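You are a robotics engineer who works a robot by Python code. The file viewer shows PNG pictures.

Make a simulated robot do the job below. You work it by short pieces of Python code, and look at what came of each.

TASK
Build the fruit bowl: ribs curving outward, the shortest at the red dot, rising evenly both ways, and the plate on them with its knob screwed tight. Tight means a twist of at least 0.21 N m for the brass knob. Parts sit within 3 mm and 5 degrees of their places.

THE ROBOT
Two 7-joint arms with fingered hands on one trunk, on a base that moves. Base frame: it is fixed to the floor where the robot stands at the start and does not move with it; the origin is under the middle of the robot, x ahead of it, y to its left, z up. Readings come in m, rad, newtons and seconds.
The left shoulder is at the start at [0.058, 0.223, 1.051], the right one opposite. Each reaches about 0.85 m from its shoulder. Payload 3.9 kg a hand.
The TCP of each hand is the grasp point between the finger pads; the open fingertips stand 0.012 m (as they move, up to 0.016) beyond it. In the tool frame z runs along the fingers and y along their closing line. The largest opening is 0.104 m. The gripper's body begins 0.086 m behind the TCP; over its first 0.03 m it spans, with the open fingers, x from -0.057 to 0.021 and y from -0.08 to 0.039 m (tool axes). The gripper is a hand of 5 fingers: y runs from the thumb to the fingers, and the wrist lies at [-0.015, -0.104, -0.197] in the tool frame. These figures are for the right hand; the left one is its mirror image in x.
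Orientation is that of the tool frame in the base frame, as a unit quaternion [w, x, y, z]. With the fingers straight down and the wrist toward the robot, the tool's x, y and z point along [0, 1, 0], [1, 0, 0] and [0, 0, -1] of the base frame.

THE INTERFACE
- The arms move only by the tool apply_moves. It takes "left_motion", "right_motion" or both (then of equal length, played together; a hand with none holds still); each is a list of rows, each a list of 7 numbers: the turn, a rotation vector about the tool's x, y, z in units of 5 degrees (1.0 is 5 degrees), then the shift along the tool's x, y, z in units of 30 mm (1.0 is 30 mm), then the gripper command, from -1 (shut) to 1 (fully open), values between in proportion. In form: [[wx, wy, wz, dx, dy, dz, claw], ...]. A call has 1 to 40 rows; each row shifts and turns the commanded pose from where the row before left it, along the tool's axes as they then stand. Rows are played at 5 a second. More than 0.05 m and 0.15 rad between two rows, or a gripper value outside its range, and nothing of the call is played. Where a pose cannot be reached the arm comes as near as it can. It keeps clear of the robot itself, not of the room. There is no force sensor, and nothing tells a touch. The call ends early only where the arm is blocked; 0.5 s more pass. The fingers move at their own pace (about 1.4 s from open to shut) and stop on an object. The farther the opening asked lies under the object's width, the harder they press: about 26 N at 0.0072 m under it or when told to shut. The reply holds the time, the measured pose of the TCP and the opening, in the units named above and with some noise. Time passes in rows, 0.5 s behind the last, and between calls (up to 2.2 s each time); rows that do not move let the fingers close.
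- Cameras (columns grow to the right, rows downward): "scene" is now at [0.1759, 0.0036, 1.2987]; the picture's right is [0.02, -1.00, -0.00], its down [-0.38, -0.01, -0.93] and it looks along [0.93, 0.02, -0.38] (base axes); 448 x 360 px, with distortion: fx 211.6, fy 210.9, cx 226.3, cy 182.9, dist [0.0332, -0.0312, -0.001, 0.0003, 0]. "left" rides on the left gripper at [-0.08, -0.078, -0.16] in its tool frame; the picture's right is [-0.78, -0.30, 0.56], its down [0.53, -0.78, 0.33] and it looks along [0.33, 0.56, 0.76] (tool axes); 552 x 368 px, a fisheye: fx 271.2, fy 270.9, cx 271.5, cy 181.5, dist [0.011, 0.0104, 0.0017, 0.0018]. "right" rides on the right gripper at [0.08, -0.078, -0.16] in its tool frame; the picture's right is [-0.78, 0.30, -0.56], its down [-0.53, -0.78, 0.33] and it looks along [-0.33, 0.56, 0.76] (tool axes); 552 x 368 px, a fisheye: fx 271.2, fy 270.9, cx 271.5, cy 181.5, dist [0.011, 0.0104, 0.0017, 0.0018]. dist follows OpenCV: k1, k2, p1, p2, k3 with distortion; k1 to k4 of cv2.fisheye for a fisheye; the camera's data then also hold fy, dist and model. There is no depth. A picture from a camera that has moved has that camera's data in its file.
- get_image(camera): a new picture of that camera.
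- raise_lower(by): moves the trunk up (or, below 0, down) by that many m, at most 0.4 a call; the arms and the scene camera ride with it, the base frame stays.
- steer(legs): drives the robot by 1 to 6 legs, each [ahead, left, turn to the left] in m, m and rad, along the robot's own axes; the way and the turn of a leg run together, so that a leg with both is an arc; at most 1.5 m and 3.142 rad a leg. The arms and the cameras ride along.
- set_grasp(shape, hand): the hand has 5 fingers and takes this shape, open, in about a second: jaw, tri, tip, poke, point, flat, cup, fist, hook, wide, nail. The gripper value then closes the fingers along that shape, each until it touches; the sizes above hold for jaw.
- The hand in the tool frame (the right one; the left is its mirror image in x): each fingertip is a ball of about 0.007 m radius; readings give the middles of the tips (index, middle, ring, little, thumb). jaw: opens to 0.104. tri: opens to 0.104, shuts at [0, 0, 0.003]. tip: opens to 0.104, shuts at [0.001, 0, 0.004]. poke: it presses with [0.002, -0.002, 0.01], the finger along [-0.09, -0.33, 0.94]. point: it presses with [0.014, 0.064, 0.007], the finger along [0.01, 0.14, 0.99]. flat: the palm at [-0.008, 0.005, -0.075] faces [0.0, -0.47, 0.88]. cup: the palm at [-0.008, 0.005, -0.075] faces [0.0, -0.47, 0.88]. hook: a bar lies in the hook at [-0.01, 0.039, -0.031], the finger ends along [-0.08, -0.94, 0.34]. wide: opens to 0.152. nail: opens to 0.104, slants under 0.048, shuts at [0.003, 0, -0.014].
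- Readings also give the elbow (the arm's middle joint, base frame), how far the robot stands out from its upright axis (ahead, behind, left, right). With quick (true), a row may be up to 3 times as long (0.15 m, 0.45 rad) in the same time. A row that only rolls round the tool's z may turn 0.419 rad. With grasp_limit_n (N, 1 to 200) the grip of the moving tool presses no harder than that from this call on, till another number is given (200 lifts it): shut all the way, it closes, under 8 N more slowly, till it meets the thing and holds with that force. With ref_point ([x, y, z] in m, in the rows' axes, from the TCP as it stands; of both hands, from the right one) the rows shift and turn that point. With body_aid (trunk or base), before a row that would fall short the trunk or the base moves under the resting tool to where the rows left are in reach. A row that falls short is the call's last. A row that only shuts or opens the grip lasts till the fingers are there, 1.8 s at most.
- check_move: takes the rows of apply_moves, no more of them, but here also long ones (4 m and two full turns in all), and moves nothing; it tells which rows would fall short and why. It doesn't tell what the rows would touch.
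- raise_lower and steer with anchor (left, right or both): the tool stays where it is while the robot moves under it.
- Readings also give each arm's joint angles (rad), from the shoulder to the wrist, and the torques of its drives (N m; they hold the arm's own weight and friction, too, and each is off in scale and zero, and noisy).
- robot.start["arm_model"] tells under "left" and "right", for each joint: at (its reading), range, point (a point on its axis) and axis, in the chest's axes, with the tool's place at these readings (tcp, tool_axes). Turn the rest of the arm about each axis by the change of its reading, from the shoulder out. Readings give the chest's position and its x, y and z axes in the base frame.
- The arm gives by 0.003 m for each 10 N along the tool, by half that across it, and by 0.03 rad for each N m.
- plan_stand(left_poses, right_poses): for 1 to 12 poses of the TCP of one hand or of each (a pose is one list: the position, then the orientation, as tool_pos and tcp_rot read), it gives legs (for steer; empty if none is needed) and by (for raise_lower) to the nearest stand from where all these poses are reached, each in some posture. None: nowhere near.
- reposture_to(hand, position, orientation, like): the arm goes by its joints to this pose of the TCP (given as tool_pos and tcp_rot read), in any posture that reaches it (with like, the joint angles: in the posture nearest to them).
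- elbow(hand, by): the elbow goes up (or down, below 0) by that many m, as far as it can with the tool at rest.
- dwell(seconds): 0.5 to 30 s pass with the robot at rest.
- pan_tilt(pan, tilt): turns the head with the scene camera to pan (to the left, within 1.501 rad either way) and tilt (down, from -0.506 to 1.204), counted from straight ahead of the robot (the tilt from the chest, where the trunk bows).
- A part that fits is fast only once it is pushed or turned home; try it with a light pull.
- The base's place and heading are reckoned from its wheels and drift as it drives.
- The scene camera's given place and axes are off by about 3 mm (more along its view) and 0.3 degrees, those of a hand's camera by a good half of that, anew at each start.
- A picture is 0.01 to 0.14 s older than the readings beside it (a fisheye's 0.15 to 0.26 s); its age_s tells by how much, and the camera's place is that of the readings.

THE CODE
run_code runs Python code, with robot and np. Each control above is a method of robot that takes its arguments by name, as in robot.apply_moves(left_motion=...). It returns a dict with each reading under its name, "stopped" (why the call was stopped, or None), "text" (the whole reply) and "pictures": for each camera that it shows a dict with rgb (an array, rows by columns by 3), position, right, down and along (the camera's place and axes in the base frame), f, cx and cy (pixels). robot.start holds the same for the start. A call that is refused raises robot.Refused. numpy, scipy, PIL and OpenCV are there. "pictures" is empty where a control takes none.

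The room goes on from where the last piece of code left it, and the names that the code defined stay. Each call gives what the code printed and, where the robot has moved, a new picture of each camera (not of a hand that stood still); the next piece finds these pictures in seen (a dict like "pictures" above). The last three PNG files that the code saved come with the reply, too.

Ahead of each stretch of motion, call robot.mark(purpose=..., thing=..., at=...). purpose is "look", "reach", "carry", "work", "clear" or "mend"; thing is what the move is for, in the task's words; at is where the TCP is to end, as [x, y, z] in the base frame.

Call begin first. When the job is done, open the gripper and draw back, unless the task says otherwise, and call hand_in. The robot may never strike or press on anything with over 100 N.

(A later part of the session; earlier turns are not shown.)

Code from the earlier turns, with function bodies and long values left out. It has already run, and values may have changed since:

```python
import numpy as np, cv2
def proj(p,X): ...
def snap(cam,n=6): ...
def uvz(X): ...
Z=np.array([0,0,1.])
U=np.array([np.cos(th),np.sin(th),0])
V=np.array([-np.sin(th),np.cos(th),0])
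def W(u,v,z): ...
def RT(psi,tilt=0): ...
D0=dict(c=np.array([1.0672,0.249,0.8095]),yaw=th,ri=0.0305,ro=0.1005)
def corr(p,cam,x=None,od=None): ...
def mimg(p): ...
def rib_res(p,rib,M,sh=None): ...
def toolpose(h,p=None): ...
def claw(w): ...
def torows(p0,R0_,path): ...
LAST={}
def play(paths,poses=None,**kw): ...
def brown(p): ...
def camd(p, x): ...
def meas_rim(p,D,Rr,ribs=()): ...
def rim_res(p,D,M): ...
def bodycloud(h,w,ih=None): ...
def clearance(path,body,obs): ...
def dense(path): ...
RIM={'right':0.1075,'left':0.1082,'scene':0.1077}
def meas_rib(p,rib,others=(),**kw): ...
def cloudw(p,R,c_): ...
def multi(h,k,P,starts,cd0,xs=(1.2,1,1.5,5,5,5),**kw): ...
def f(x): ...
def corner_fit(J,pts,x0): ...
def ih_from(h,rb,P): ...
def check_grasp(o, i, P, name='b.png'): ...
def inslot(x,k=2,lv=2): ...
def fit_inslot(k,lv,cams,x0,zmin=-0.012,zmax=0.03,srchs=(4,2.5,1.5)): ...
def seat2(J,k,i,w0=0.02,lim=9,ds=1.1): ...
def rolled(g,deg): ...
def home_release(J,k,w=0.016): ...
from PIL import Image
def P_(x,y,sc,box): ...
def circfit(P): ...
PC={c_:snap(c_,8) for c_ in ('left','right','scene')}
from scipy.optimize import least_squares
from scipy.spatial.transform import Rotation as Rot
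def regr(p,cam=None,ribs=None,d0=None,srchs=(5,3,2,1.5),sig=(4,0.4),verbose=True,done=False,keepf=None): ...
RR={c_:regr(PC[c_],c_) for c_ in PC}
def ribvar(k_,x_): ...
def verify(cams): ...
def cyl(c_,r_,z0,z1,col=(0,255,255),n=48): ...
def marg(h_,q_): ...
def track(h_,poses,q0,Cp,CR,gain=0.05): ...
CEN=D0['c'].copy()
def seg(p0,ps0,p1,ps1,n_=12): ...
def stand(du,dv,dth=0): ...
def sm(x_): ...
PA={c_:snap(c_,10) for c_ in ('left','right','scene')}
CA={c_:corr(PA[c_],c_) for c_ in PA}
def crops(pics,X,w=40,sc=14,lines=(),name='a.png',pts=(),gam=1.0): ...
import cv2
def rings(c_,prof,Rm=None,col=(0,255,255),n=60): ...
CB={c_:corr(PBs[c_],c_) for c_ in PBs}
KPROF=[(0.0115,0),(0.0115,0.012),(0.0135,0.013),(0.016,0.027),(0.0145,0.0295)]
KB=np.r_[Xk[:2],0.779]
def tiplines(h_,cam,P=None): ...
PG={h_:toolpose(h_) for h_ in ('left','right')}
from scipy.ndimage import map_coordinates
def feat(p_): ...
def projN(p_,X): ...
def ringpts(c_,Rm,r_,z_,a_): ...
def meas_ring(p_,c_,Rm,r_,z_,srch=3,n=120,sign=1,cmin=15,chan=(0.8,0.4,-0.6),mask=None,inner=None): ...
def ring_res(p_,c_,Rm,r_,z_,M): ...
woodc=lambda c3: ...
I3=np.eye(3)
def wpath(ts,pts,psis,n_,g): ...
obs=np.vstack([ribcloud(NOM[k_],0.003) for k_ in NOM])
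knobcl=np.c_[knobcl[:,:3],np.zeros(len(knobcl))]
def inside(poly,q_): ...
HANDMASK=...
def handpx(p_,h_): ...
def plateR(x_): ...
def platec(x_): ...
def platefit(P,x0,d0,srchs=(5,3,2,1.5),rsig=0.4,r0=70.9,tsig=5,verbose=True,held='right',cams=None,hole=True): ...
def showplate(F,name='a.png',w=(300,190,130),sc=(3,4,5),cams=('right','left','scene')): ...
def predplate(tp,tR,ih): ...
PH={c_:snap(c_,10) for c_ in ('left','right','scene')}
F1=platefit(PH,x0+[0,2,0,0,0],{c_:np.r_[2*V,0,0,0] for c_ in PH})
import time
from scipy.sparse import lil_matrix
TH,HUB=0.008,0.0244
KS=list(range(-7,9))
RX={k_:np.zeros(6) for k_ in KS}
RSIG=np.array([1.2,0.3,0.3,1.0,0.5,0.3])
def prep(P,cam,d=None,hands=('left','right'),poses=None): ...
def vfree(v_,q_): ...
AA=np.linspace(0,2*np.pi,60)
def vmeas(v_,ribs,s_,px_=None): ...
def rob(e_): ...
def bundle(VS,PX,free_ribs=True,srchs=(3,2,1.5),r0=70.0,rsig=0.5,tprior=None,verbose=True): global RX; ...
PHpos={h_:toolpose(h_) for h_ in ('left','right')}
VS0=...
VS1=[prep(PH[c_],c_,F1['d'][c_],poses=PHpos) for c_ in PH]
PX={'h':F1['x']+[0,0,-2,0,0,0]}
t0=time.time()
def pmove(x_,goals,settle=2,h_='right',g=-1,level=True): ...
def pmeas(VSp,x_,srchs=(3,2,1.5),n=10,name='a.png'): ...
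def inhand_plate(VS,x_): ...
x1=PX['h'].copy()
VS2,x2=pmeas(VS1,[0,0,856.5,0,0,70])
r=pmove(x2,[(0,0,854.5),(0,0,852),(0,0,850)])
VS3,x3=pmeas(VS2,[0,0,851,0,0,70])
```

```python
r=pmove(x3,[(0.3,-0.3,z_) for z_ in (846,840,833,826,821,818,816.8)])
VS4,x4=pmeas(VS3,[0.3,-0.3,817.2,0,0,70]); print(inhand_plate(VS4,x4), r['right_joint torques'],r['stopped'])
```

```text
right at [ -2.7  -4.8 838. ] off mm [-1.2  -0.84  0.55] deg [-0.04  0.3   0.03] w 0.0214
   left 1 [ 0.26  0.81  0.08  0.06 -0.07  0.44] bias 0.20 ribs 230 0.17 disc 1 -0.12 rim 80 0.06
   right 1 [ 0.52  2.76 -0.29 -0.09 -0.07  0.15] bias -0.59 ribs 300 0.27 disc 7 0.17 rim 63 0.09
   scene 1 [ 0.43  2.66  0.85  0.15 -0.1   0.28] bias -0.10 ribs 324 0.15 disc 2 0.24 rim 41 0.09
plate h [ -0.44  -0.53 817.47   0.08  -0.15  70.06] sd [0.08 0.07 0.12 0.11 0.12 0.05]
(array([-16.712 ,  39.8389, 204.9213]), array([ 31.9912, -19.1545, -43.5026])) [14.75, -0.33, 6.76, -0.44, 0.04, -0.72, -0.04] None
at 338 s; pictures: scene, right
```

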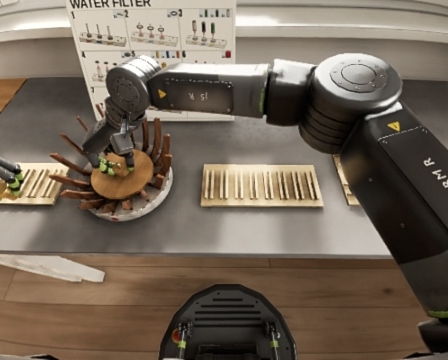

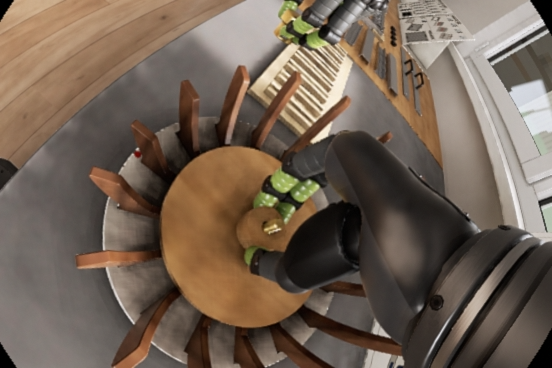

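```python
robot.mark(purpose='clear',thing='seated plate',at=list(map(float,W(-0.02,-0.27,0.886))))
r=robot.apply_moves(right_motion=[[0,0,0,0,0,0,float(claw(0.05))]]); LAST['r']=r
print(r['right_width'],r['right_fingertips'],r['left_width'],r['left_fingertips'])
VS5,x5=pmeas(VS4,x4,srchs=(2,1.5))
pl=VS5[0]['p']; tp,tR=toolpose('left')
IHK=dict(p=PG['left'][1].T@(KB-PG['left'][0]),R=PG['left'][1].T@I3)
crops([pl,VS5[1]['p']],tp+tR@(IHK['p']+[0,0,-0.015]),w=(110,70),sc=(8,12),gam=0.8,lines=rings(tp+tR@IHK['p'],KPROF,tR@IHK['R']))
print(IHK)
```

```text
0.0498 [[0.0084, 0.0322, 0.0036], [-0.0082, 0.0318, 0.0037], [-0.0253, -0.0075, -0.0557], [-0.0361, -0.0086, -0.0623], [0.0, -0.0335, 0.0024]] 0.02 [[-0.0103, 0.0152, 0.004], [0.0087, 0.0178, 0.0049], [0.0253, -0.0052, -0.0652], [0.0377, -0.0051, -0.0707], [-0.0004, -0.0206, 0.0032]]
   left 1 [ 0.2   0.91  0.32  0.09 -0.08  0.44] bias 0.20 ribs 229 0.15 disc 0  rim 75 0.09
   right 1 [ 0.51  2.9  -0.31  0.15 -0.1   0.2 ] bias -0.56 ribs 296 0.27 disc 7 0.16 rim 57 0.05
   scene 1 [ 0.43  2.69  0.76  0.16 -0.09  0.26] bias -0.10 ribs 313 0.15 disc 1 0.35 rim 41 0.08
plate h [ -0.49  -0.55 817.6    0.08  -0.17  70.04] sd [0.08 0.07 0.14 0.12 0.14 0.05]
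{'p': array([0.0019, 0.001 , 0.0236]), 'R': array([[ 0.8611,  0.5084, -0.0008],
       [ 0.5084, -0.8611, -0.0007],
       [-0.001 ,  0.0002, -1.    ]])}
at 339 s; pictures: scene, right, a.png
```

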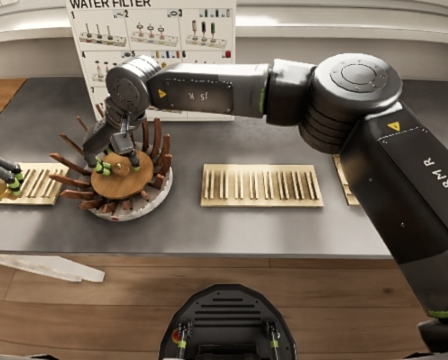

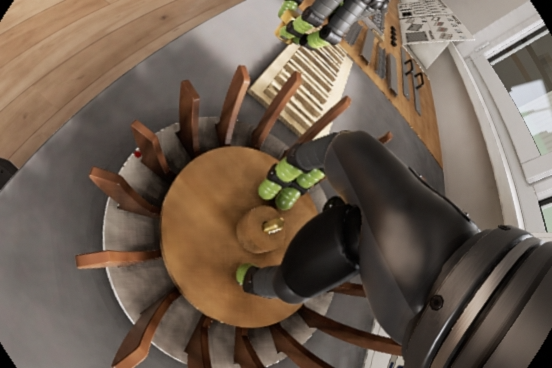

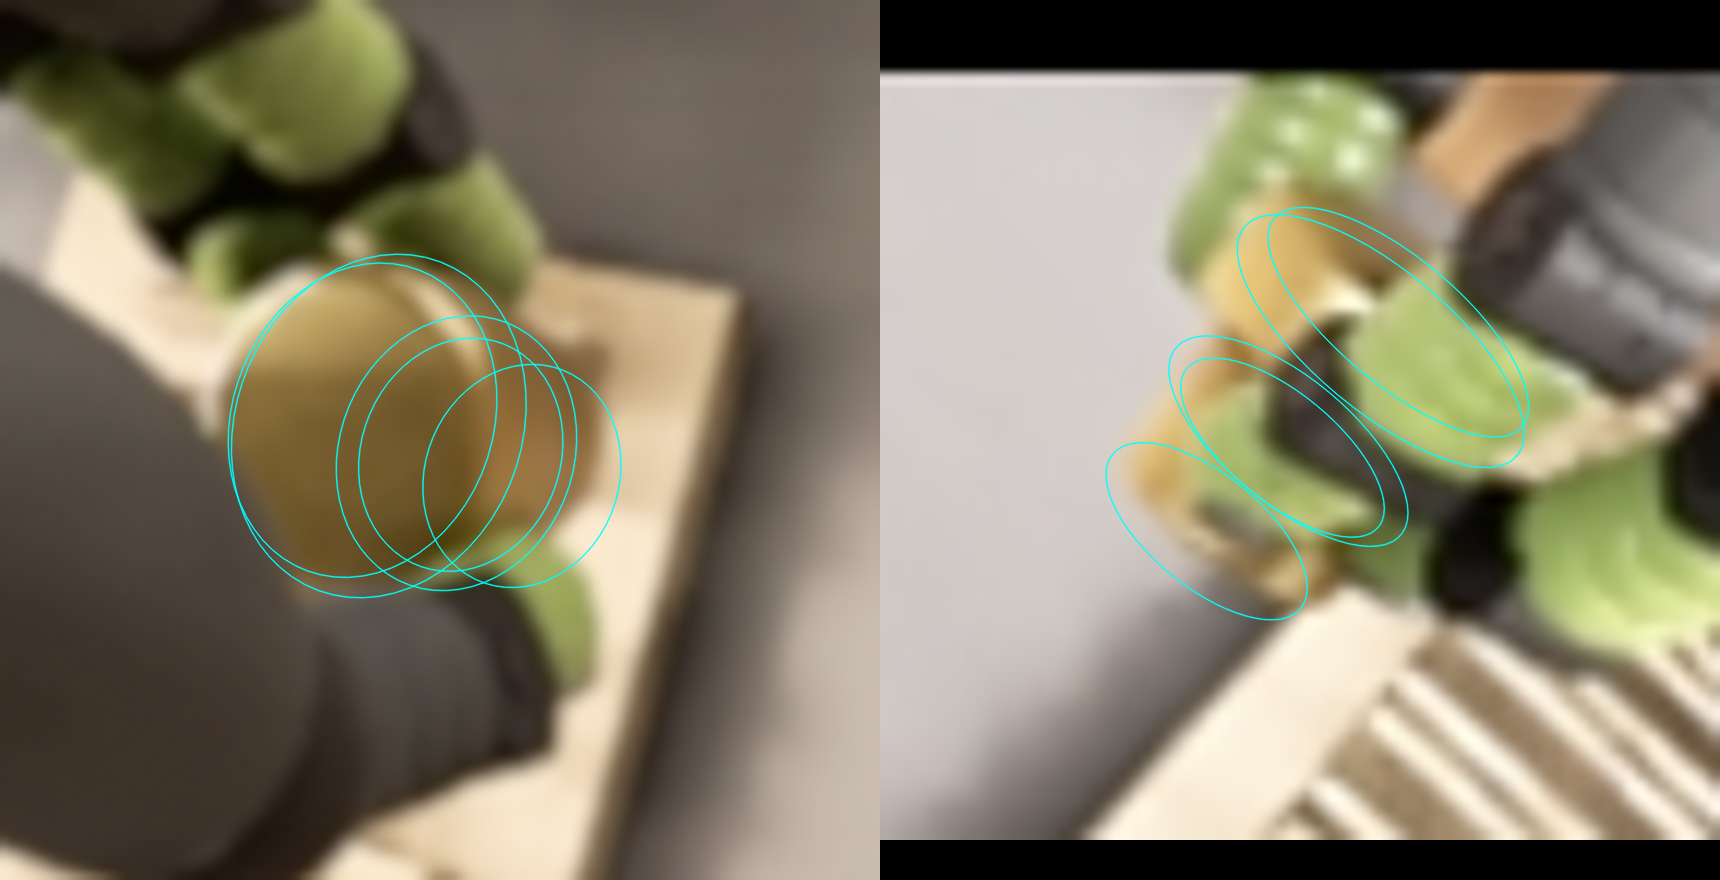

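```python
r=LAST['r']
Cp1=np.array(r['chest position']); CR1=np.array(r['chest axes']).T
qL=np.array(r['left_joint angles']); qR=np.array(r['right_joint angles'])
po={h_:toolpose(h_) for h_ in ('left','right')}
a0=uvz(po['left'][0]); b0_=uvz(po['right'][0])
IHK['p']=np.array([0.0015,0.0,0.021])
RLk=RT(-50); dL=VS5[0]['d'][:3]/1000
kpos=np.r_[CEN[:2],0.863]-RLk@IHK['p']-dL*[1,1,0]; tL=uvz(kpos)
nrow=20
pathR=wpath([0,1,2,4,6,10,13,16,20],[b0_,b0_+[0,0,0.012],b0_+[0,0,0.036],(-0.006,-0.03,0.915),(-0.012,-0.095,0.932),(-0.027,-0.225,0.915),(-0.03,-0.253,0.862),(-0.03,-0.255,0.84),(-0.03,-0.255,0.84)],[95,95,95,94,93,91,90,90,90],nrow,claw(0.05))
pathL=wpath([0,2,4,7,10,13,15,18,20],[a0,a0,a0+[0.002,-0.005,0.025],(-0.068,0.15,0.928),(-0.032,0.065,0.932),tL+[-0.004,0.008,0.036],tL+[0,0,0.018],tL+[0,0,0.002],tL],[-50]*9,nrow,-1)
pa={'left':pathL+[pathL[-1]]*2,'right':pathR+[pathR[-1]]*2}
print('rhand',np.round(clearance(dense(pathR),bodycloud('right',0.05),obs)*1000)[::4],'\nleft',np.round(1000*clearance(dense(pathL),np.vstack([knobcl,bodycloud('left',0.03)]),obs))[::4])
tl=track('left',[(a_[0],a_[1]) for a_ in pathL],qL,Cp1,CR1); tr_=track('right',[(a_[0],a_[1]) for a_ in pathR],qR,Cp1,CR1)
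print([(float(round(x_[2],2)),x_[3]) for x_ in tl[::3]]); print([(float(round(x_[2],2)),x_[3]) for x_ in tr_[::3]])
print([float(round(np.linalg.norm(a_[0]-b_[0]),3)) for a_,b_ in zip(pathL,pathR)])
rl=torows(*po['left'],pa['left']); rr=torows(*po['right'],pa['right'])
print(np.linalg.norm(np.array(rl)[:,3:6],axis=1).round(1)*30,np.linalg.norm(np.array(rr)[:,3:6],axis=1).round(1)*30)
print(robot.check_move(left_motion=rl,right_motion=rr)['text'])
```

```text
rhand [19. 43. 51. 45. 30. 32. 35. 34. 47. 62. 68. 70. 73. 74. 74. 74. 74. 74. 74. 74.] 
left [44. 44. 46. 50. 49. 48. 39. 30. 28. 39. 54. 69. 77. 70. 61. 54. 49. 46. 44. 44.]
[(0.62, 4), (0.61, 4), (0.56, 4), (0.46, 4), (0.43, 4), (0.42, 4), (0.41, 4)]
[(0.21, 2), (0.25, 7), (0.31, 7), (0.4, 7), (0.41, 3), (0.39, 3), (0.4, 7)]
[0.214, 0.213, 0.219, 0.231, 0.249, 0.269, 0.286, 0.297, 0.297, 0.291, 0.28, 0.271, 0.265, 0.261, 0.259, 0.259, 0.258, 0.257, 0.257, 0.257]
[ 0.  0.  9. 15. 15. 18. 18. 27. 36. 30. 27. 24. 15. 12.  9.  6.  6.  3.  0.  0.  0.  0.] [12. 24. 24. 24. 30. 36. 36. 39. 33. 24. 21. 24. 18.  9.  9.  3.  0.  0.  0.  0.  0.  0.]
every row is in reach
left fingertips at the last pose, as now bent (base frame): [[1.06, 0.228, 0.883], [1.077, 0.234, 0.883], [1.082, 0.261, 0.951], [1.092, 0.266, 0.956], [1.052, 0.263, 0.883]]
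right fingertips at the last pose, as now bent (base frame): [[0.975, 0.043, 0.836], [0.991, 0.039, 0.836], [0.998, -0.003, 0.896], [1.009, -0.007, 0.902], [0.968, -0.022, 0.837]]
at 339 s; pictures: scene
```

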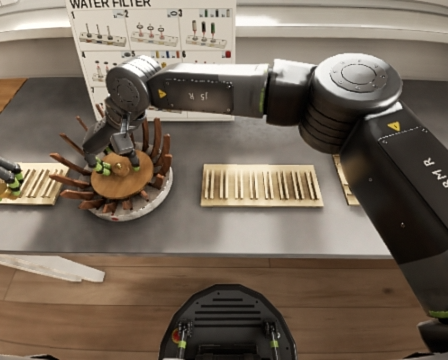

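```python
KREF=(VS5[0]['p'],toolpose('left'),VS5[1]['p'])
robot.mark(purpose='carry',thing='brass knob onto the stud (right hand draws back)',at=list(map(float,kpos)))
r=play(pa,po)
print(r['stopped'],r['left_width'],r['left_fingertips'],r['left_joint angles'],r['left_joint torques'])
```

```text
left at [ -3.6  -4.8 885.4] off mm [ 0.87 -1.24  1.42] deg [-0.41  0.18  0.03] w 0.0194
right at [ -29.4 -256.5  840.4] off mm [ 0.59 -1.51  0.43] deg [ 0.18 -0.28  0.24] w 0.0494
None 0.0194 [[-0.0103, 0.0152, 0.004], [0.0087, 0.0178, 0.0049], [0.0253, -0.0052, -0.0652], [0.0377, -0.0051, -0.0707], [0.0004, -0.0206, 0.0026]] [1.74, 1.335, -1.464, 2.107, 1.709, -1.021, -0.124] [9.12, -0.82, 7.52, 0.2, 0.13, 0.72, -0.09]
at 344 s; pictures: scene, right, left
```

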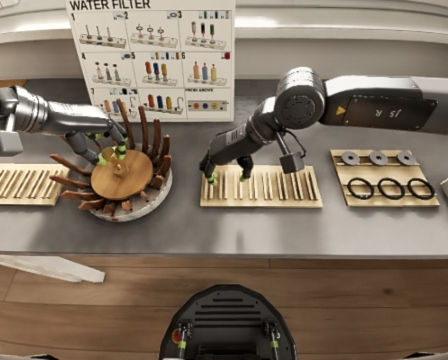

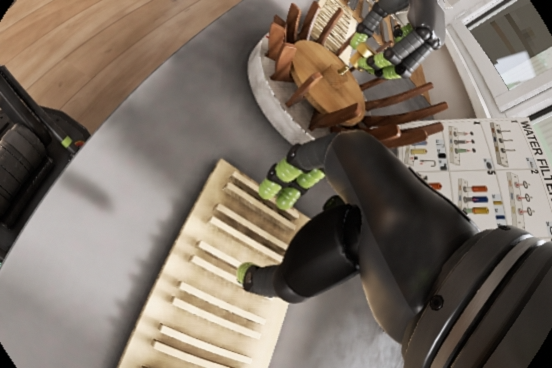

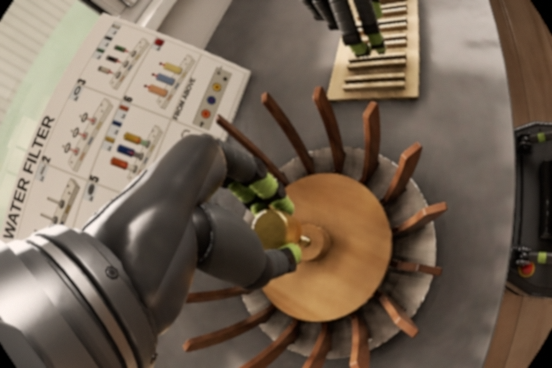

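```python
def vreg(VSp,x_,srchs=(4,2.5,1.5),n=12,verbose=True):
    P={c_:snap(c_,n) for c_ in ('left','right','scene')}
    pos={h_:toolpose(h_) for h_ in ('left','right')}
    VS=[prep(P[v_['cam']],v_['cam'],v_['d'],poses=pos) for v_ in VSp]
    for v_,o_ in zip(VS,VSp): v_['grp']=1; v_['plate']='h'; v_['hole']=False; v_['bias']=o_['bias']; v_['pos']=pos
    PX={'h':np.array(x_,float)}
    bundle(VS,PX,free_ribs=False,srchs=srchs,rsig=0.05,verbose=verbose)
    for v_ in VS: v_['c']=camd(v_['p'],v_['d'])
    return VS,PX['h']
VK1,xp=vreg(VS5,x5)
STUD=[(0.004,0.8418),(0.004,0.854)]
def toolreg(VS,h_='left'):
    """tool pose in the bowl frame, from the registered hand camera"""
    v_=[a_ for a_ in VS if a_['cam']==h_][0]; p_=v_['p']; pc=v_['c']
    A=np.c_[p_['right'],p_['down'],p_['along']]; B=np.c_[pc['right'],pc['down'],pc['along']]; dR=B@A.T
    tp,tR=v_['pos'][h_]
    return pc['position']+dR@(tp-p_['position']),dR@tR
tp,tR=toolreg(VK1); kb=tp+tR@IHK['p']; print((uvz(kb)-uvz(CEN))*1000,kb[2])
ls=rings(np.r_[CEN[:2],0],STUD,col=(255,0,255))+rings(platec(xp),[(0.0165,HUB),(0.0165,TH)],col=(0,255,0))
cams=[v_['c'] for v_ in VK1]
print(crops(cams,np.r_[CEN[:2],0.866],w=(100,70,40),sc=(7,10,14),gam=0.8,lines=ls+rings(kb,KPROF,tR@IHK['R'])))
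print(crops(cams,np.r_[CEN[:2],0.866],w=(100,70,40),sc=(7,10,14),gam=0.8,name='b.png'))
```

```text
left 1 [ 1.28  0.51  0.57 -0.21 -0.2  -0.02] bias -0.17 ribs 380 0.18 disc 11 -0.35 rim 64 0.06
   right 1 [-0.02  3.39  0.21 -0.19  0.39  0.2 ] bias -0.14 ribs 273 0.13 disc 0  rim 101 0.12
   scene 1 [ 0.05  2.58  0.69 -0.2  -0.04  0.06] bias -0.15 ribs 390 0.19 disc 1 0.29 rim 60 0.08
plate h [ -0.46  -0.44 817.33  -0.4    0.21  70.06] sd [0.1  0.07 0.13 0.1  0.13 0.04]
[ 1.7145 -1.3475 55.8167] 0.8649955237336563
[(241, 187, 7), (318, 27, 10), (94, 141, 14)]
[(241, 187, 7), (318, 27, 10), (94, 141, 14)]
at 344 s; pictures: a.png, b.png
```

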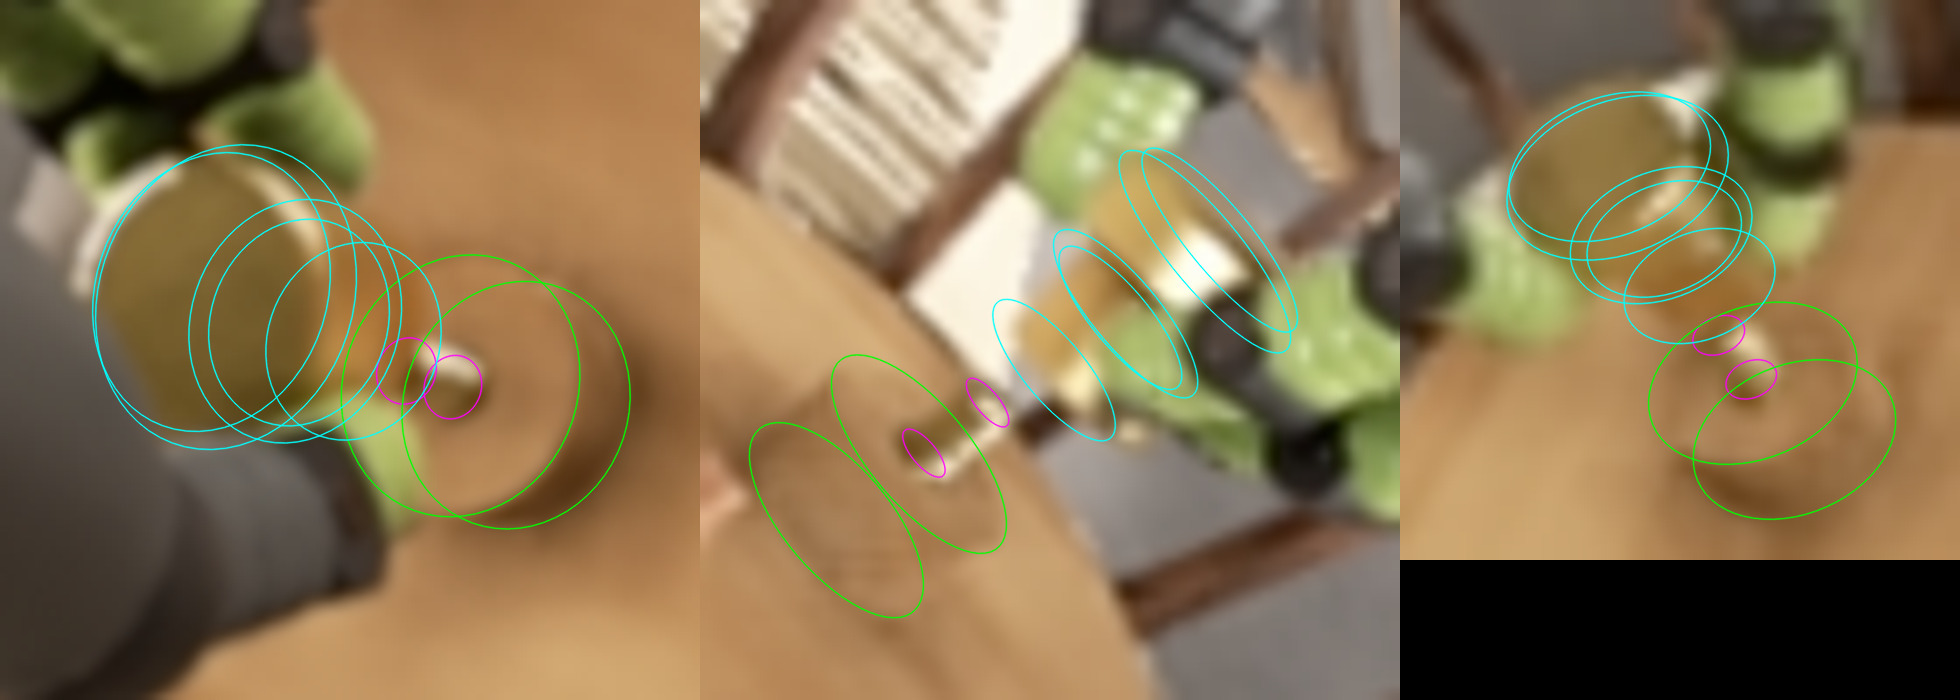

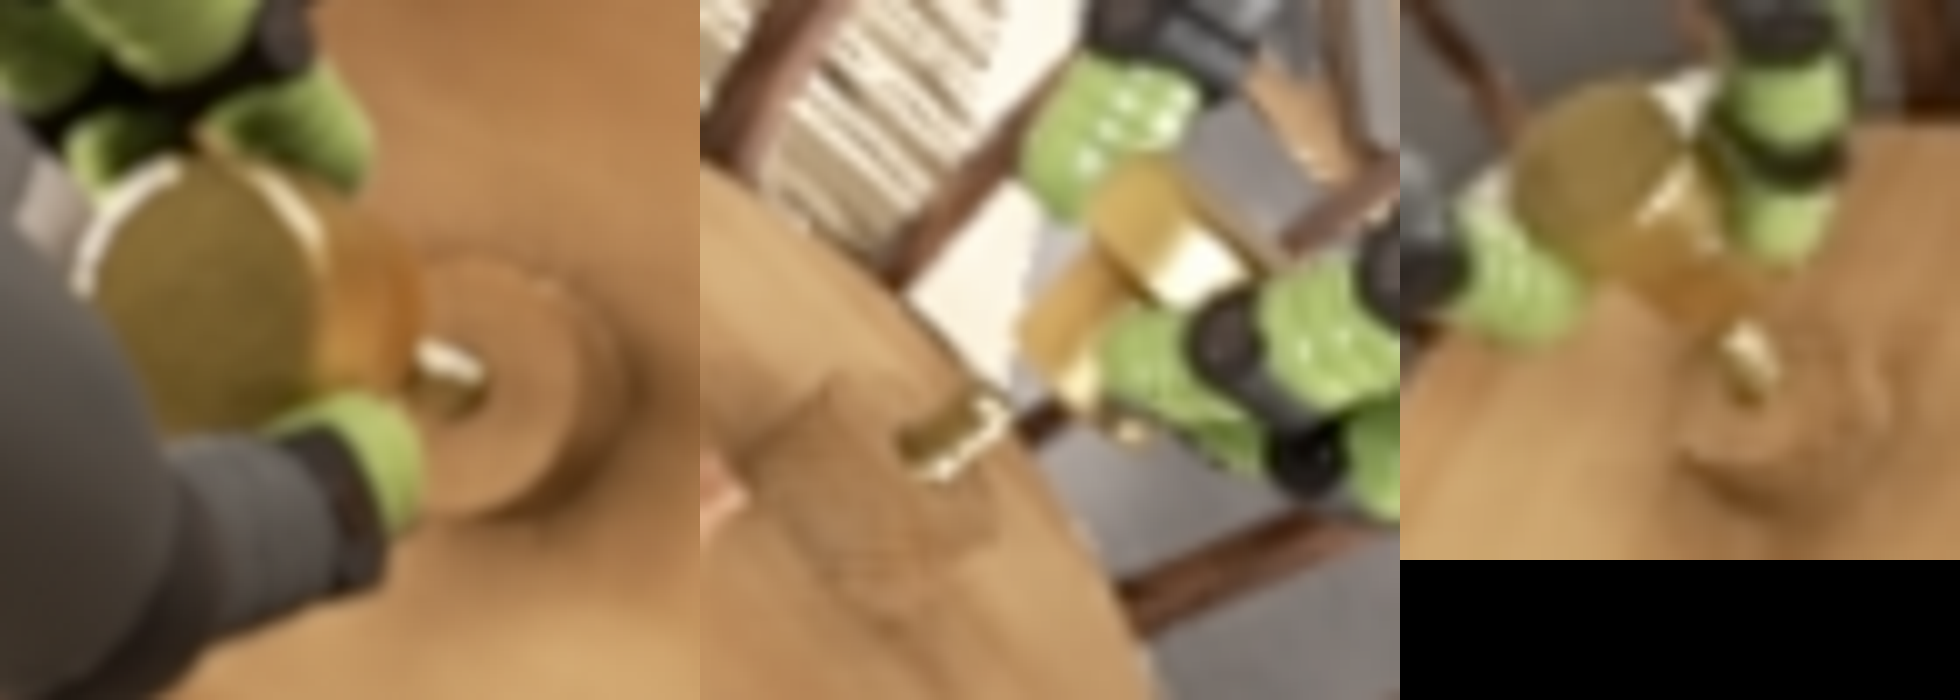

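```python
A2=np.linspace(0,2*np.pi,72,endpoint=False)
def kparts(s_):
    rn,zn,rh0,rh1,H,ch=s_/1000
    return [[(rn,0),(rn,zn+0.001)],[(rh0-ch*0.7,zn),(rh0,zn+ch*0.7),(rh1,H-ch),(rh1-ch,H)]]
def khulls(p_,c3,Rm,s_):
    out=[]
    for pr_ in kparts(s_):
        q_=np.vstack([projN(p_,ringpts(c3,Rm,r_,z_,A2)) for r_,z_ in pr_])
        from scipy.spatial import ConvexHull
        out.append(ConvexHull(q_).equations)
    return out
def ksd(Hs,q_): return np.min([(q_@E[:,:2].T+E[:,2]).max(1) for E in Hs],axis=0)
def kcontour(p_,c3,Rm,s_,n=60):
    Hs=khulls(p_,c3,Rm,s_); c2=proj(p_,c3+Rm@[0,0,0.016]); a_=np.linspace(0,2*np.pi,n,endpoint=False); D=np.c_[np.cos(a_),np.sin(a_)]
    lo=np.zeros(n); hi=np.full(n,80.)
    for _ in range(20):
        m_=(lo+hi)/2; ins=ksd(Hs,c2+m_[:,None]*D)<0; lo=np.where(ins,m_,lo); hi=np.where(ins,hi,m_)
    q_=c2+lo[:,None]*D; e_=0.05
    nn=np.c_[ksd(Hs,q_+[e_,0])-ksd(Hs,q_-[e_,0]),ksd(Hs,q_+[0,e_])-ksd(Hs,q_-[0,e_])]; nn/=np.linalg.norm(nn,axis=1)[:,None]
    return q_,nn
def rgbat(p_,P2):
    img=np.asarray(p_['rgb'],float); return np.stack([map_coordinates(img[...,k2],[P2[:,1],P2[:,0]],order=1,mode='nearest') for k2 in range(3)],1)
def kmeas(p_,c3,Rm,s_,srch=2.5,cmin=14,nogreen=True,n=60):
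    q_,nn=kcontour(p_,c3,Rm,s_,n); t_=np.arange(-srch-1,srch+1.01,0.25); out=[]
    for a_,b_ in zip(q_,nn):
        c_=rgbat(p_,a_+t_[:,None]*b_)
        g_=np.linalg.norm(c_[6:]-c_[:-6],axis=1); tg=t_[3:-3]; ok=np.abs(tg)<=srch
        j_=np.argmax(np.where(ok,g_*np.exp(-0.5*(tg/(1.5*srch))**2),-1))
        if g_[j_]<cmin or abs(tg[j_])>srch-0.1: continue
        lo=max(j_-4,0); hi=min(j_+5,len(g_)); wv=np.clip(g_[lo:hi]-0.5*g_[j_],0,None); e_=(wv*tg[lo:hi]).sum()/wv.sum()
        ci=rgbat(p_,(a_+(e_-1.8)*b_)[None])[0]
        if not(ci[0]>ci[1]-2 and ci[0]>ci[2]+14): continue
        out.append(a_+e_*b_)
    return np.array(out).reshape(-1,2)
KV=[CA['right'],CA['left'],CA['scene'],CB['left'],CB['right'],CB['scene']]
ks=np.array([11.5,15,15.5,16,29.5,1.5]); offs=np.array([[0,0],[0,0],[0,0],[1.3,-2.4],[-1,-1],[0,-1]],float)
K0=W(0.1665,-0.456,0.7795)
kc=lambda o_:K0+(o_[0]*U+o_[1]*V)/1000
for sr in (3,2,1.5):
    MS=[kmeas(p_,kc(o_),I3,ks,sr) for p_,o_ in zip(KV,offs)]
    def fun(y_):
        return np.r_[np.concatenate([rob(ksd(khulls(p_,kc(y_[6+2*i_:8+2*i_]),I3,y_[:6]),M)/0.3) for i_,(p_,M) in enumerate(zip(KV,MS))]),(y_[:6]-[11.5,15,15.5,16,29.5,1.5])/[2,3,2,2,3,0.7]]
    y_=least_squares(fun,np.r_[ks,offs.ravel()],diff_step=None,max_nfev=20).x; ks=y_[:6]; offs=y_[6:].reshape(-1,2)
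print(ks.round(2),offs.round(1),[len(M) for M in MS])
def showk(items,name='a.png',w=60,sc=10,gam=0.8,extra=()):
    ims=[]
    for i_,(p_,c3,Rm,M) in enumerate(items):
        w_=w[i_] if np.ndim(w) else w; s_=sc[i_] if np.ndim(sc) else sc
        bx=crops([p_],c3+Rm@[0,0,0.012],w=w_,sc=s_,gam=gam,name=name,lines=list(extra)+rings(c3,[(ks[0]/1e3,0),((ks[3]-ks[5])/1e3,ks[4]/1e3)],Rm,col=(0,140,255)))[0]
        im=np.ascontiguousarray(np.array(Image.open(name)))
        q_=kcontour(p_,c3,Rm,ks,180)[0]; cv2.polylines(im,[np.round(((q_-bx[:2]+0.5)*s_-0.5)*16).astype(np.int32)],True,(0,255,255),1,cv2.LINE_AA,4)
        for q1 in M: cv2.circle(im,tuple(int(round(v_)) for v_ in (q1-bx[:2]+0.5)*s_-0.5),2,(255,0,255),-1)
        ims.append(im)
    H=max(i_.shape[0] for i_ in ims)
    Image.fromarray(np.hstack([np.pad(i_,((0,H-i_.shape[0]),(0,0),(0,0))) for i_ in ims])).save(name)
showk([(p_,kc(o_),I3,M) for p_,o_,M in zip(KV,offs,MS)][:3],w=(50,44,26),sc=(12,14,23))
showk([(p_,kc(o_),I3,M) for p_,o_,M in zip(KV,offs,MS)][3:],w=(50,50,26),sc=(12,12,23),name='b.png')
```

```text
[10.62 16.62 13.58 15.63 32.01  1.25] [[-0.6 -0.2]
 [-2.3  4.1]
 [-0.3  2.4]
 [ 1.  -2.4]
 [-1.  -6.2]
 [-1.2 -1.1]] [58, 57, 60, 53, 59, 59]
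at 344 s; pictures: a.png, b.png
```

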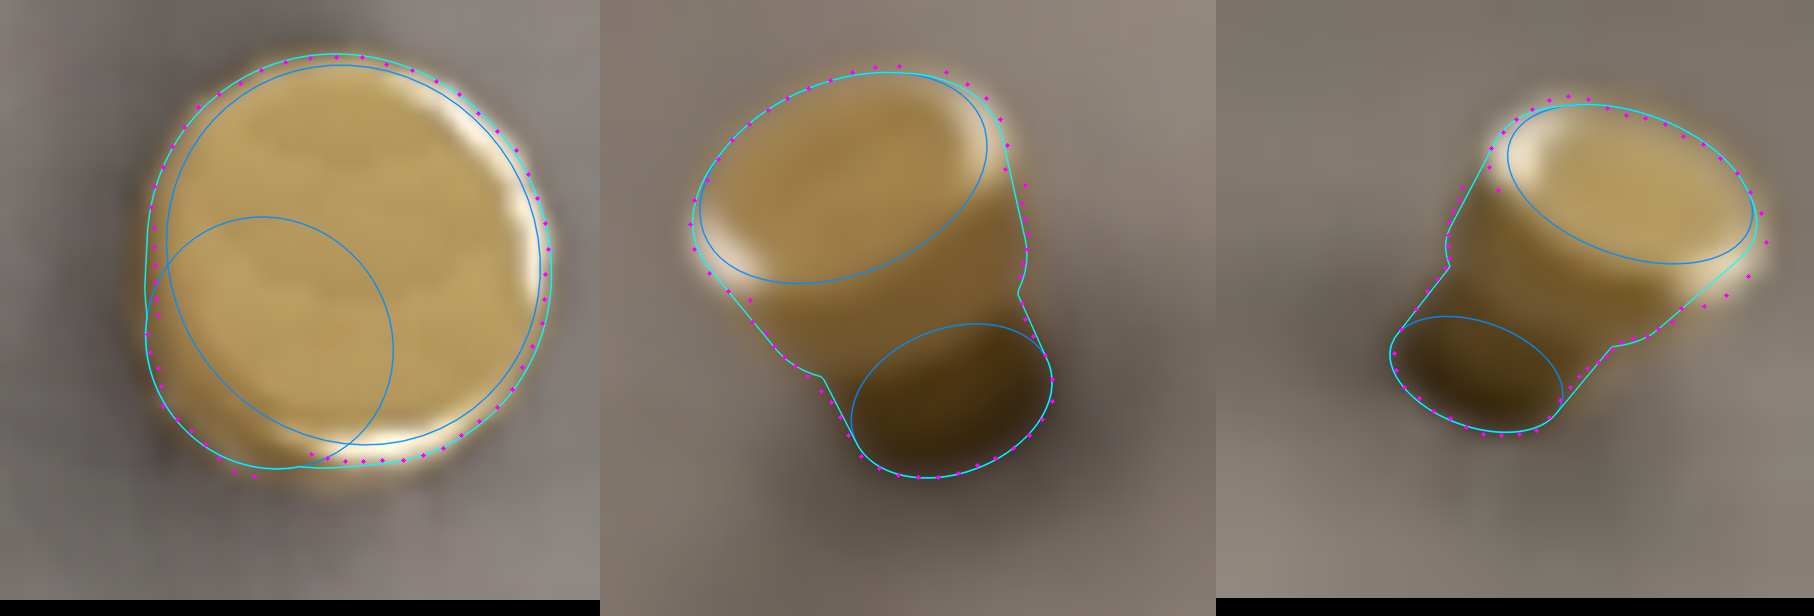

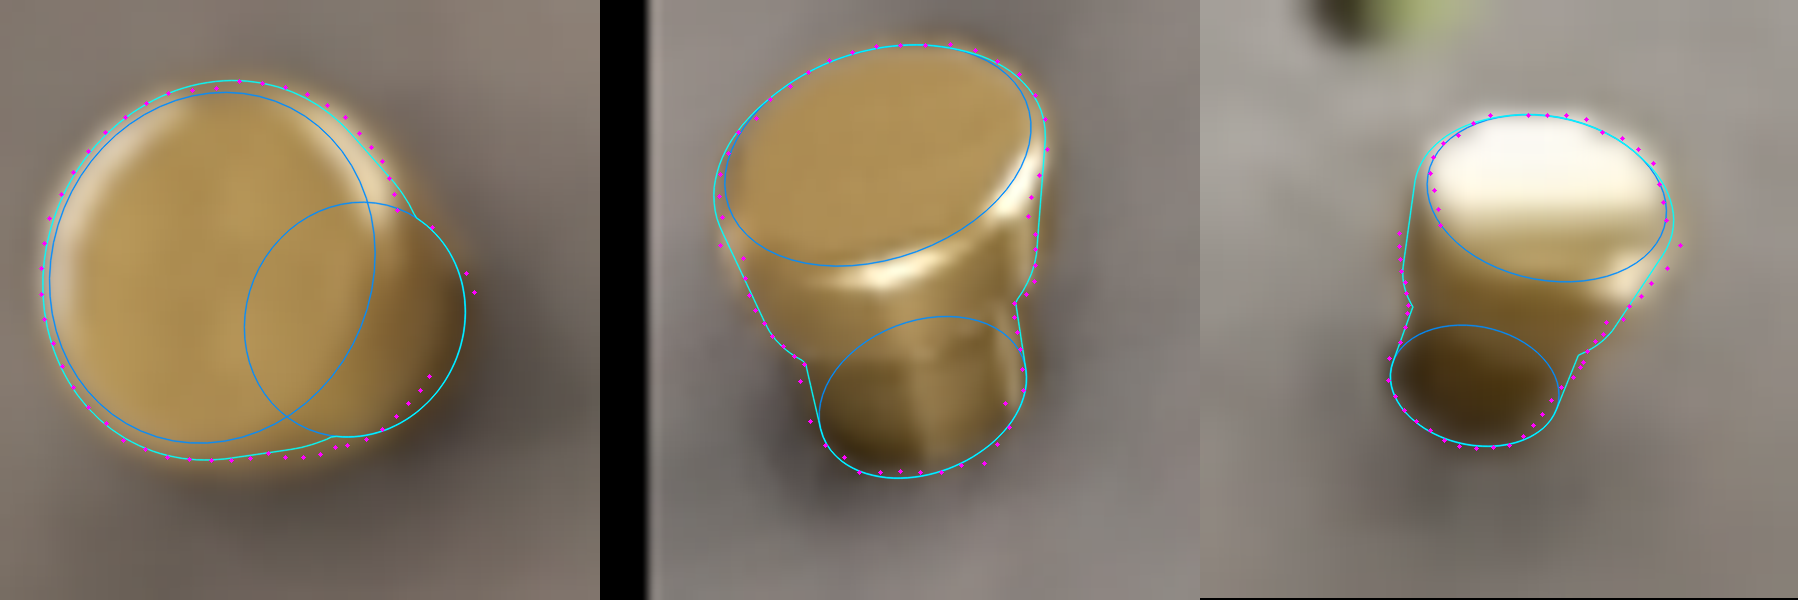

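```python
ks=np.array([10.7,16.6,14.2,15.5,32.0,1.3])
def kfit(VS,x0,srchs=(3,2,1.5,1.2),tsig=6,psig=4,show=True,name='a.png',use=('left','right','scene'),held=True):
    x_=np.array(x0[:5],float); vs=[v_ for v_ in VS if v_['cam'] in use]
    tp,tR=toolreg(VS); ft=np.array(LAST['r']['left_fingertips'])
    for sr in srchs:
        MS=[]
        for v_ in vs:
            p_=v_['c']; M=kmeas(p_,platec(x_),plateR(x_),ks,sr,n=72,cmin=12)
            MS.append(M)
        fun=lambda y_:np.r_[np.concatenate([rob(ksd(khulls(v_['c'],platec(y_),plateR(y_),ks),M)/0.35) for v_,M in zip(vs,MS) if len(M)]),(y_[:3]-x0[:3])/psig,(y_[3:5]-x0[3:5])/tsig]
        sol=least_squares(fun,x_,max_nfev=25,jac='3-point',diff_step=None); x_=sol.x
    sd=np.sqrt(np.diag(np.linalg.inv(sol.jac.T@sol.jac)))
    ih=tR.T@(platec(x_)-tp)*1000; ax=np.degrees(tR.T@plateR(x_)[:,2])[:2]
    print('knob',x_.round(2),'sd',sd.round(2),[len(M) for M in MS],'in hand',ih.round(1),ax.round(1))
    if show:
        W_={'left':(84,8),'right':(56,12),'scene':(34,18)}
        showk([(v_['c'],platec(x_),plateR(x_),M) for v_,M in zip(vs,MS)],name=name,w=[W_[v_['cam']][0] for v_ in vs],sc=[W_[v_['cam']][1] for v_ in vs],extra=rings(np.r_[CEN[:2],0],STUD,col=(0,255,0)))
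    return x_
xk=kfit(VK1,np.array([1.0,0,867,0,0.]))
```

```text
knob [  3.25  -5.21 865.56 -11.13  -2.36] sd [0.16 0.14 0.14 0.38 0.53] [55, 54, 68] in hand [ 0.2  4.  20.5] [ 5.  -9.5]
at 344 s; pictures: a.png
```

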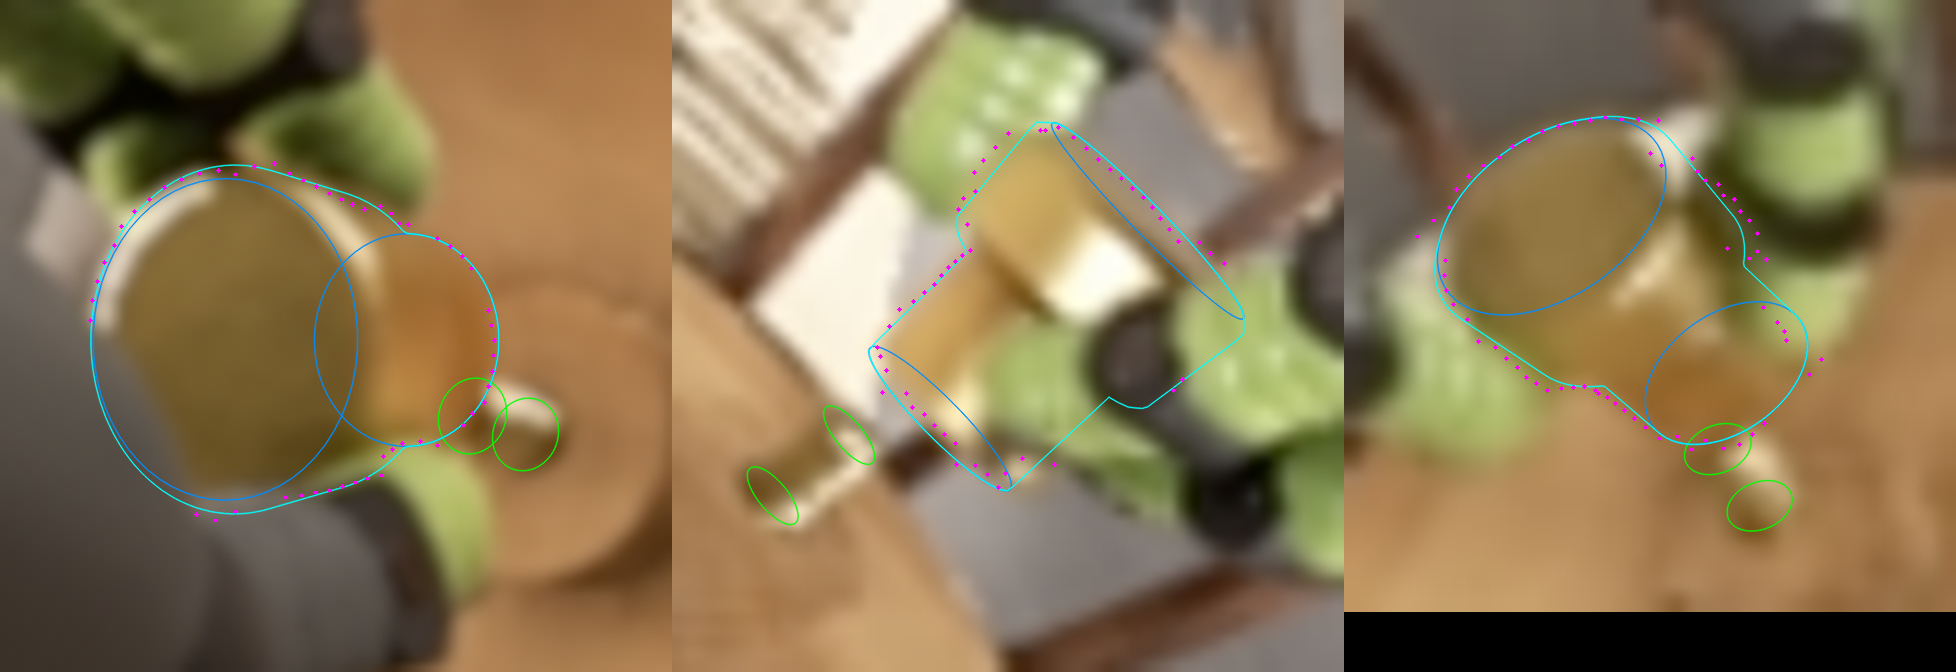

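```python
xk=kfit(VK1,xk,srchs=(2,1.5,1.2,1.2),tsig=10,psig=6)
xk_b=kfit(VK1,xk+[0,0,0,3,2],srchs=(2.5,2,1.5,1.2,1.2),tsig=10,psig=6,show=False)
xk_c=kfit(VK1,xk,srchs=(2,1.5,1.2),tsig=10,psig=6,show=False,use=('left','right'))
crops([VK1[1]['c']],platec(xk)+Z*0.008,w=56,sc=20,name='b.png')
```

```text
knob [  3.42  -5.24 865.58 -10.95  -3.19] sd [0.16 0.14 0.15 0.38 0.51] [55, 54, 68] in hand [ 0.3  4.1 20.5] [ 4.3 -9.9]
knob [  3.38  -5.24 865.59 -10.97  -3.13] sd [0.16 0.13 0.15 0.38 0.52] [56, 53, 68] in hand [ 0.3  4.1 20.5] [ 4.3 -9.9]
knob [  3.3   -5.31 866.08 -11.89  -3.05] sd [0.17 0.14 0.16 0.41 0.58] [54, 54] in hand [ 0.2  4.1 20. ] [  5.  -10.5]
at 344 s; pictures: a.png, b.png
```

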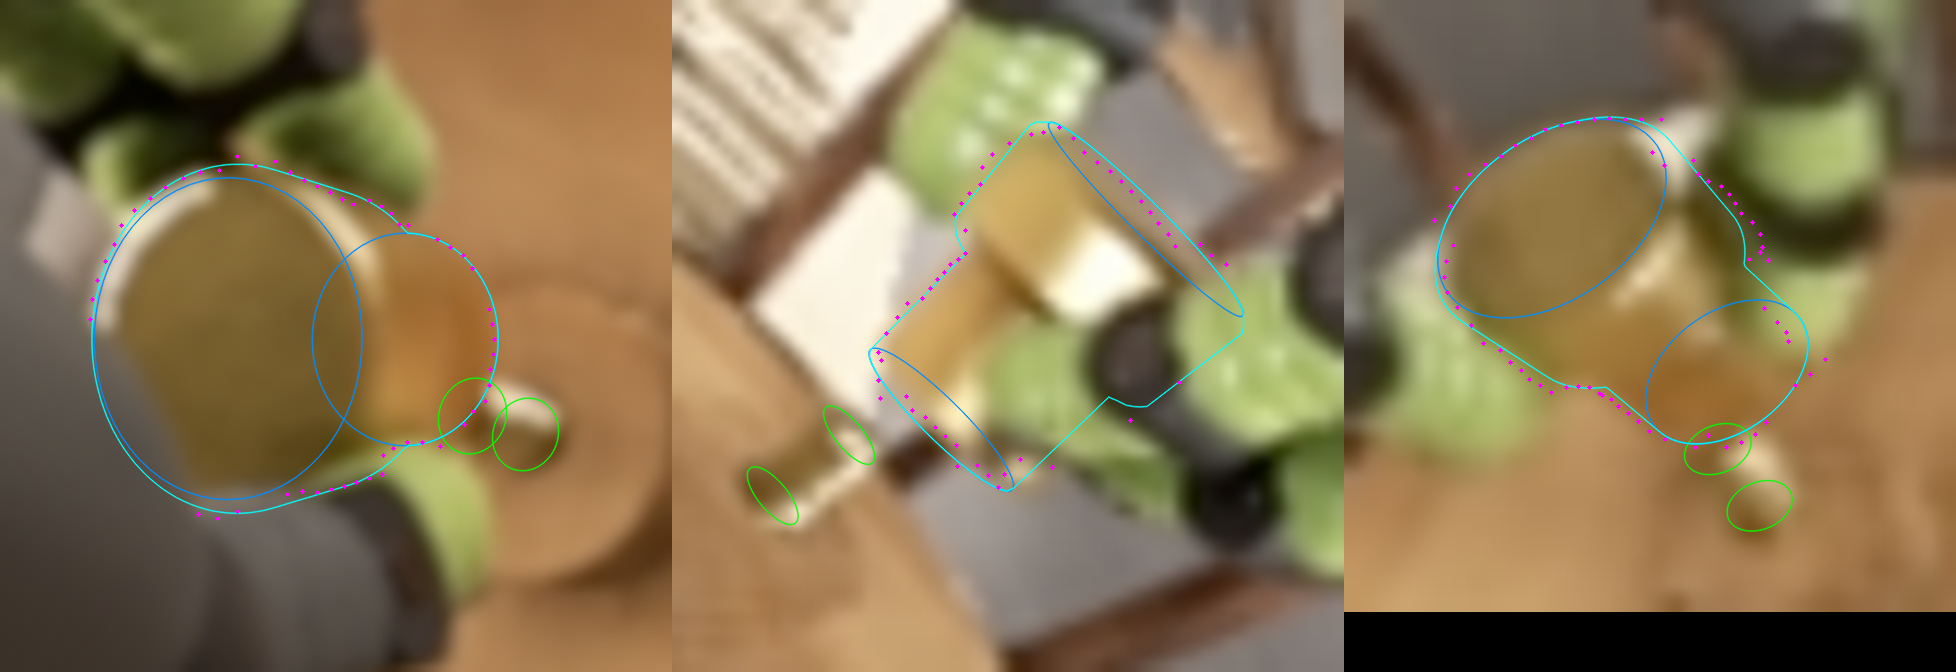

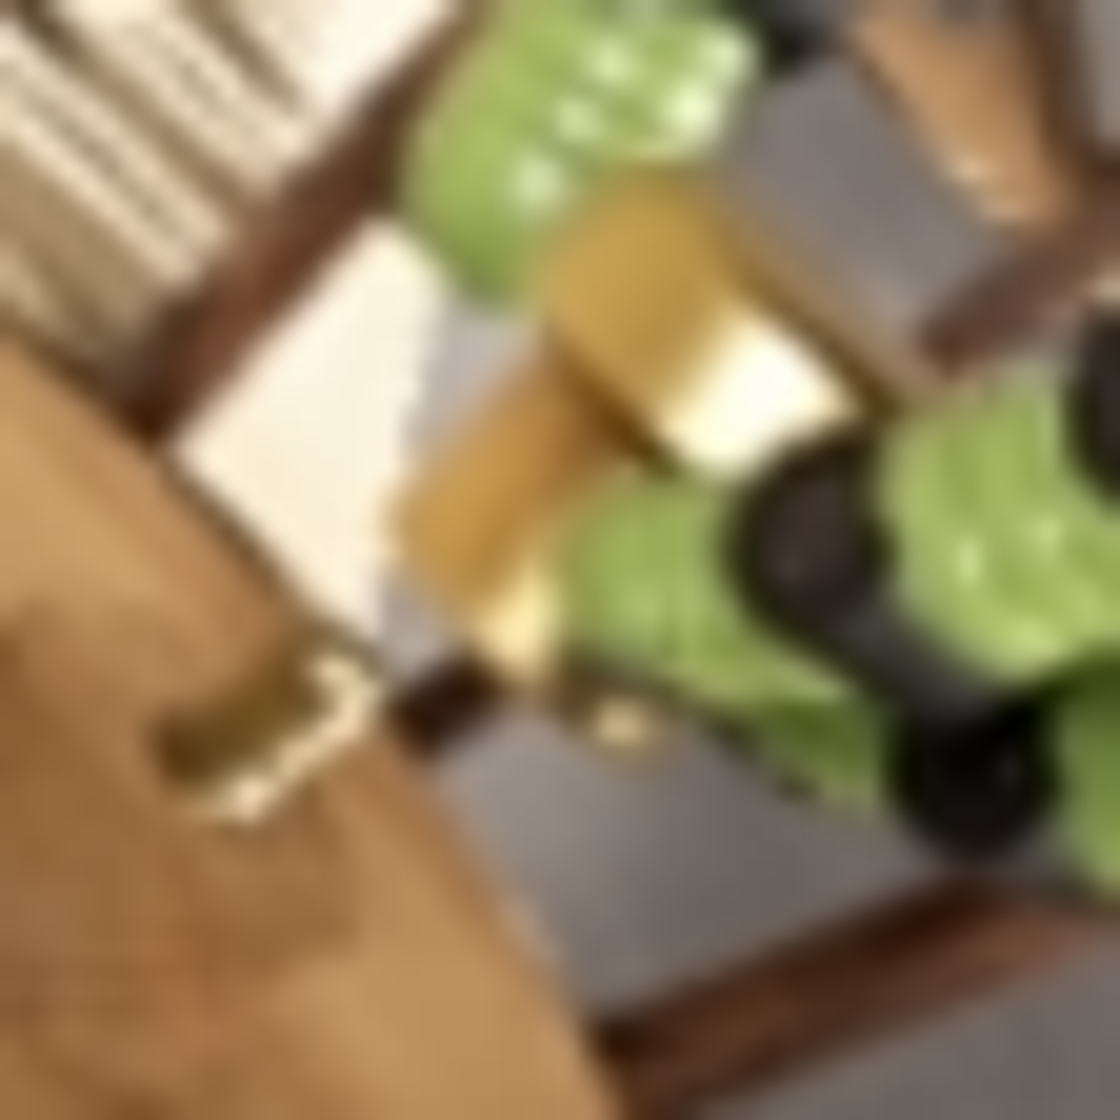

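```python
def kmove(x_,goals,fs=None,settle=2,g=-1,yaw=None,**kw):
    p0,R0_=toolpose('left'); c0=platec(x_); path=[]
    rv=Rot.from_matrix(plateR(x_).T).as_rotvec()
    fs=fs or [1]*len(goals); yaw=yaw if yaw is not None else [0]*len(goals)
    for g_,f_,y_ in zip(goals,fs,yaw):
        dR=Rot.from_rotvec(np.radians(y_)*Z).as_matrix()@Rot.from_rotvec(rv*f_).as_matrix(); c1=platec(np.r_[g_,0,0])
        path.append((c1+dR@(p0-c0),dR@R0_,g))
    return play({'left':path+[path[-1]]*settle},{'left':(p0,R0_)},**kw)
SX=np.array([0.0,-0.3])
r=kmove(xk,[(2.4,-3.9,864),(1.2,-2.0,861.5),(0.3,-0.7,859),(0,-0.3,857.5)],fs=[0.25,0.6,0.9,1])
print(r['left_width'],r['left_joint angles'],r['left_joint torques'])
VK2,xp=vreg(VK1,xp)
xk2=kfit(VK2,np.array([0,-0.3,857.5,0,0.]),srchs=(2.5,2,1.5,1.2),tsig=6,psig=4)
```

```text
left at [ -5.8  -4.  879.4] off mm [ 0.18 -0.33  1.9 ] deg [0.09 0.14 0.08] w 0.0198
0.0198 [1.833, 1.225, -1.536, 2.112, 1.59, -1.196, 0.002] [9.99, -1.61, 7.42, -0.25, -0.08, 0.63, -0.16]
   left 1 [ 0.89  0.83  0.05 -0.2  -0.12  0.01] bias -0.17 ribs 393 0.18 disc 8 -0.22 rim 62 0.20
   right 1 [ 0.05  3.19  0.54 -0.09  0.34  0.12] bias -0.14 ribs 259 0.14 disc 0  rim 92 0.10
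   scene 1 [ 0.35  2.71  0.68 -0.01 -0.2   0.09] bias -0.13 ribs 392 0.18 disc 4 -0.36 rim 54 0.07
plate h [ -0.58  -0.44 817.59  -0.32   0.16  70.08] sd [0.1  0.08 0.14 0.1  0.13 0.04]
knob [ -1.11  -1.1  858.25  -1.7    3.14] sd [0.2  0.17 0.14 0.43 0.63] [49, 55, 69] in hand [-0.9  4.2 20.8] [ 7.6 -9.3]
at 345 s; pictures: scene, left, a.png
```

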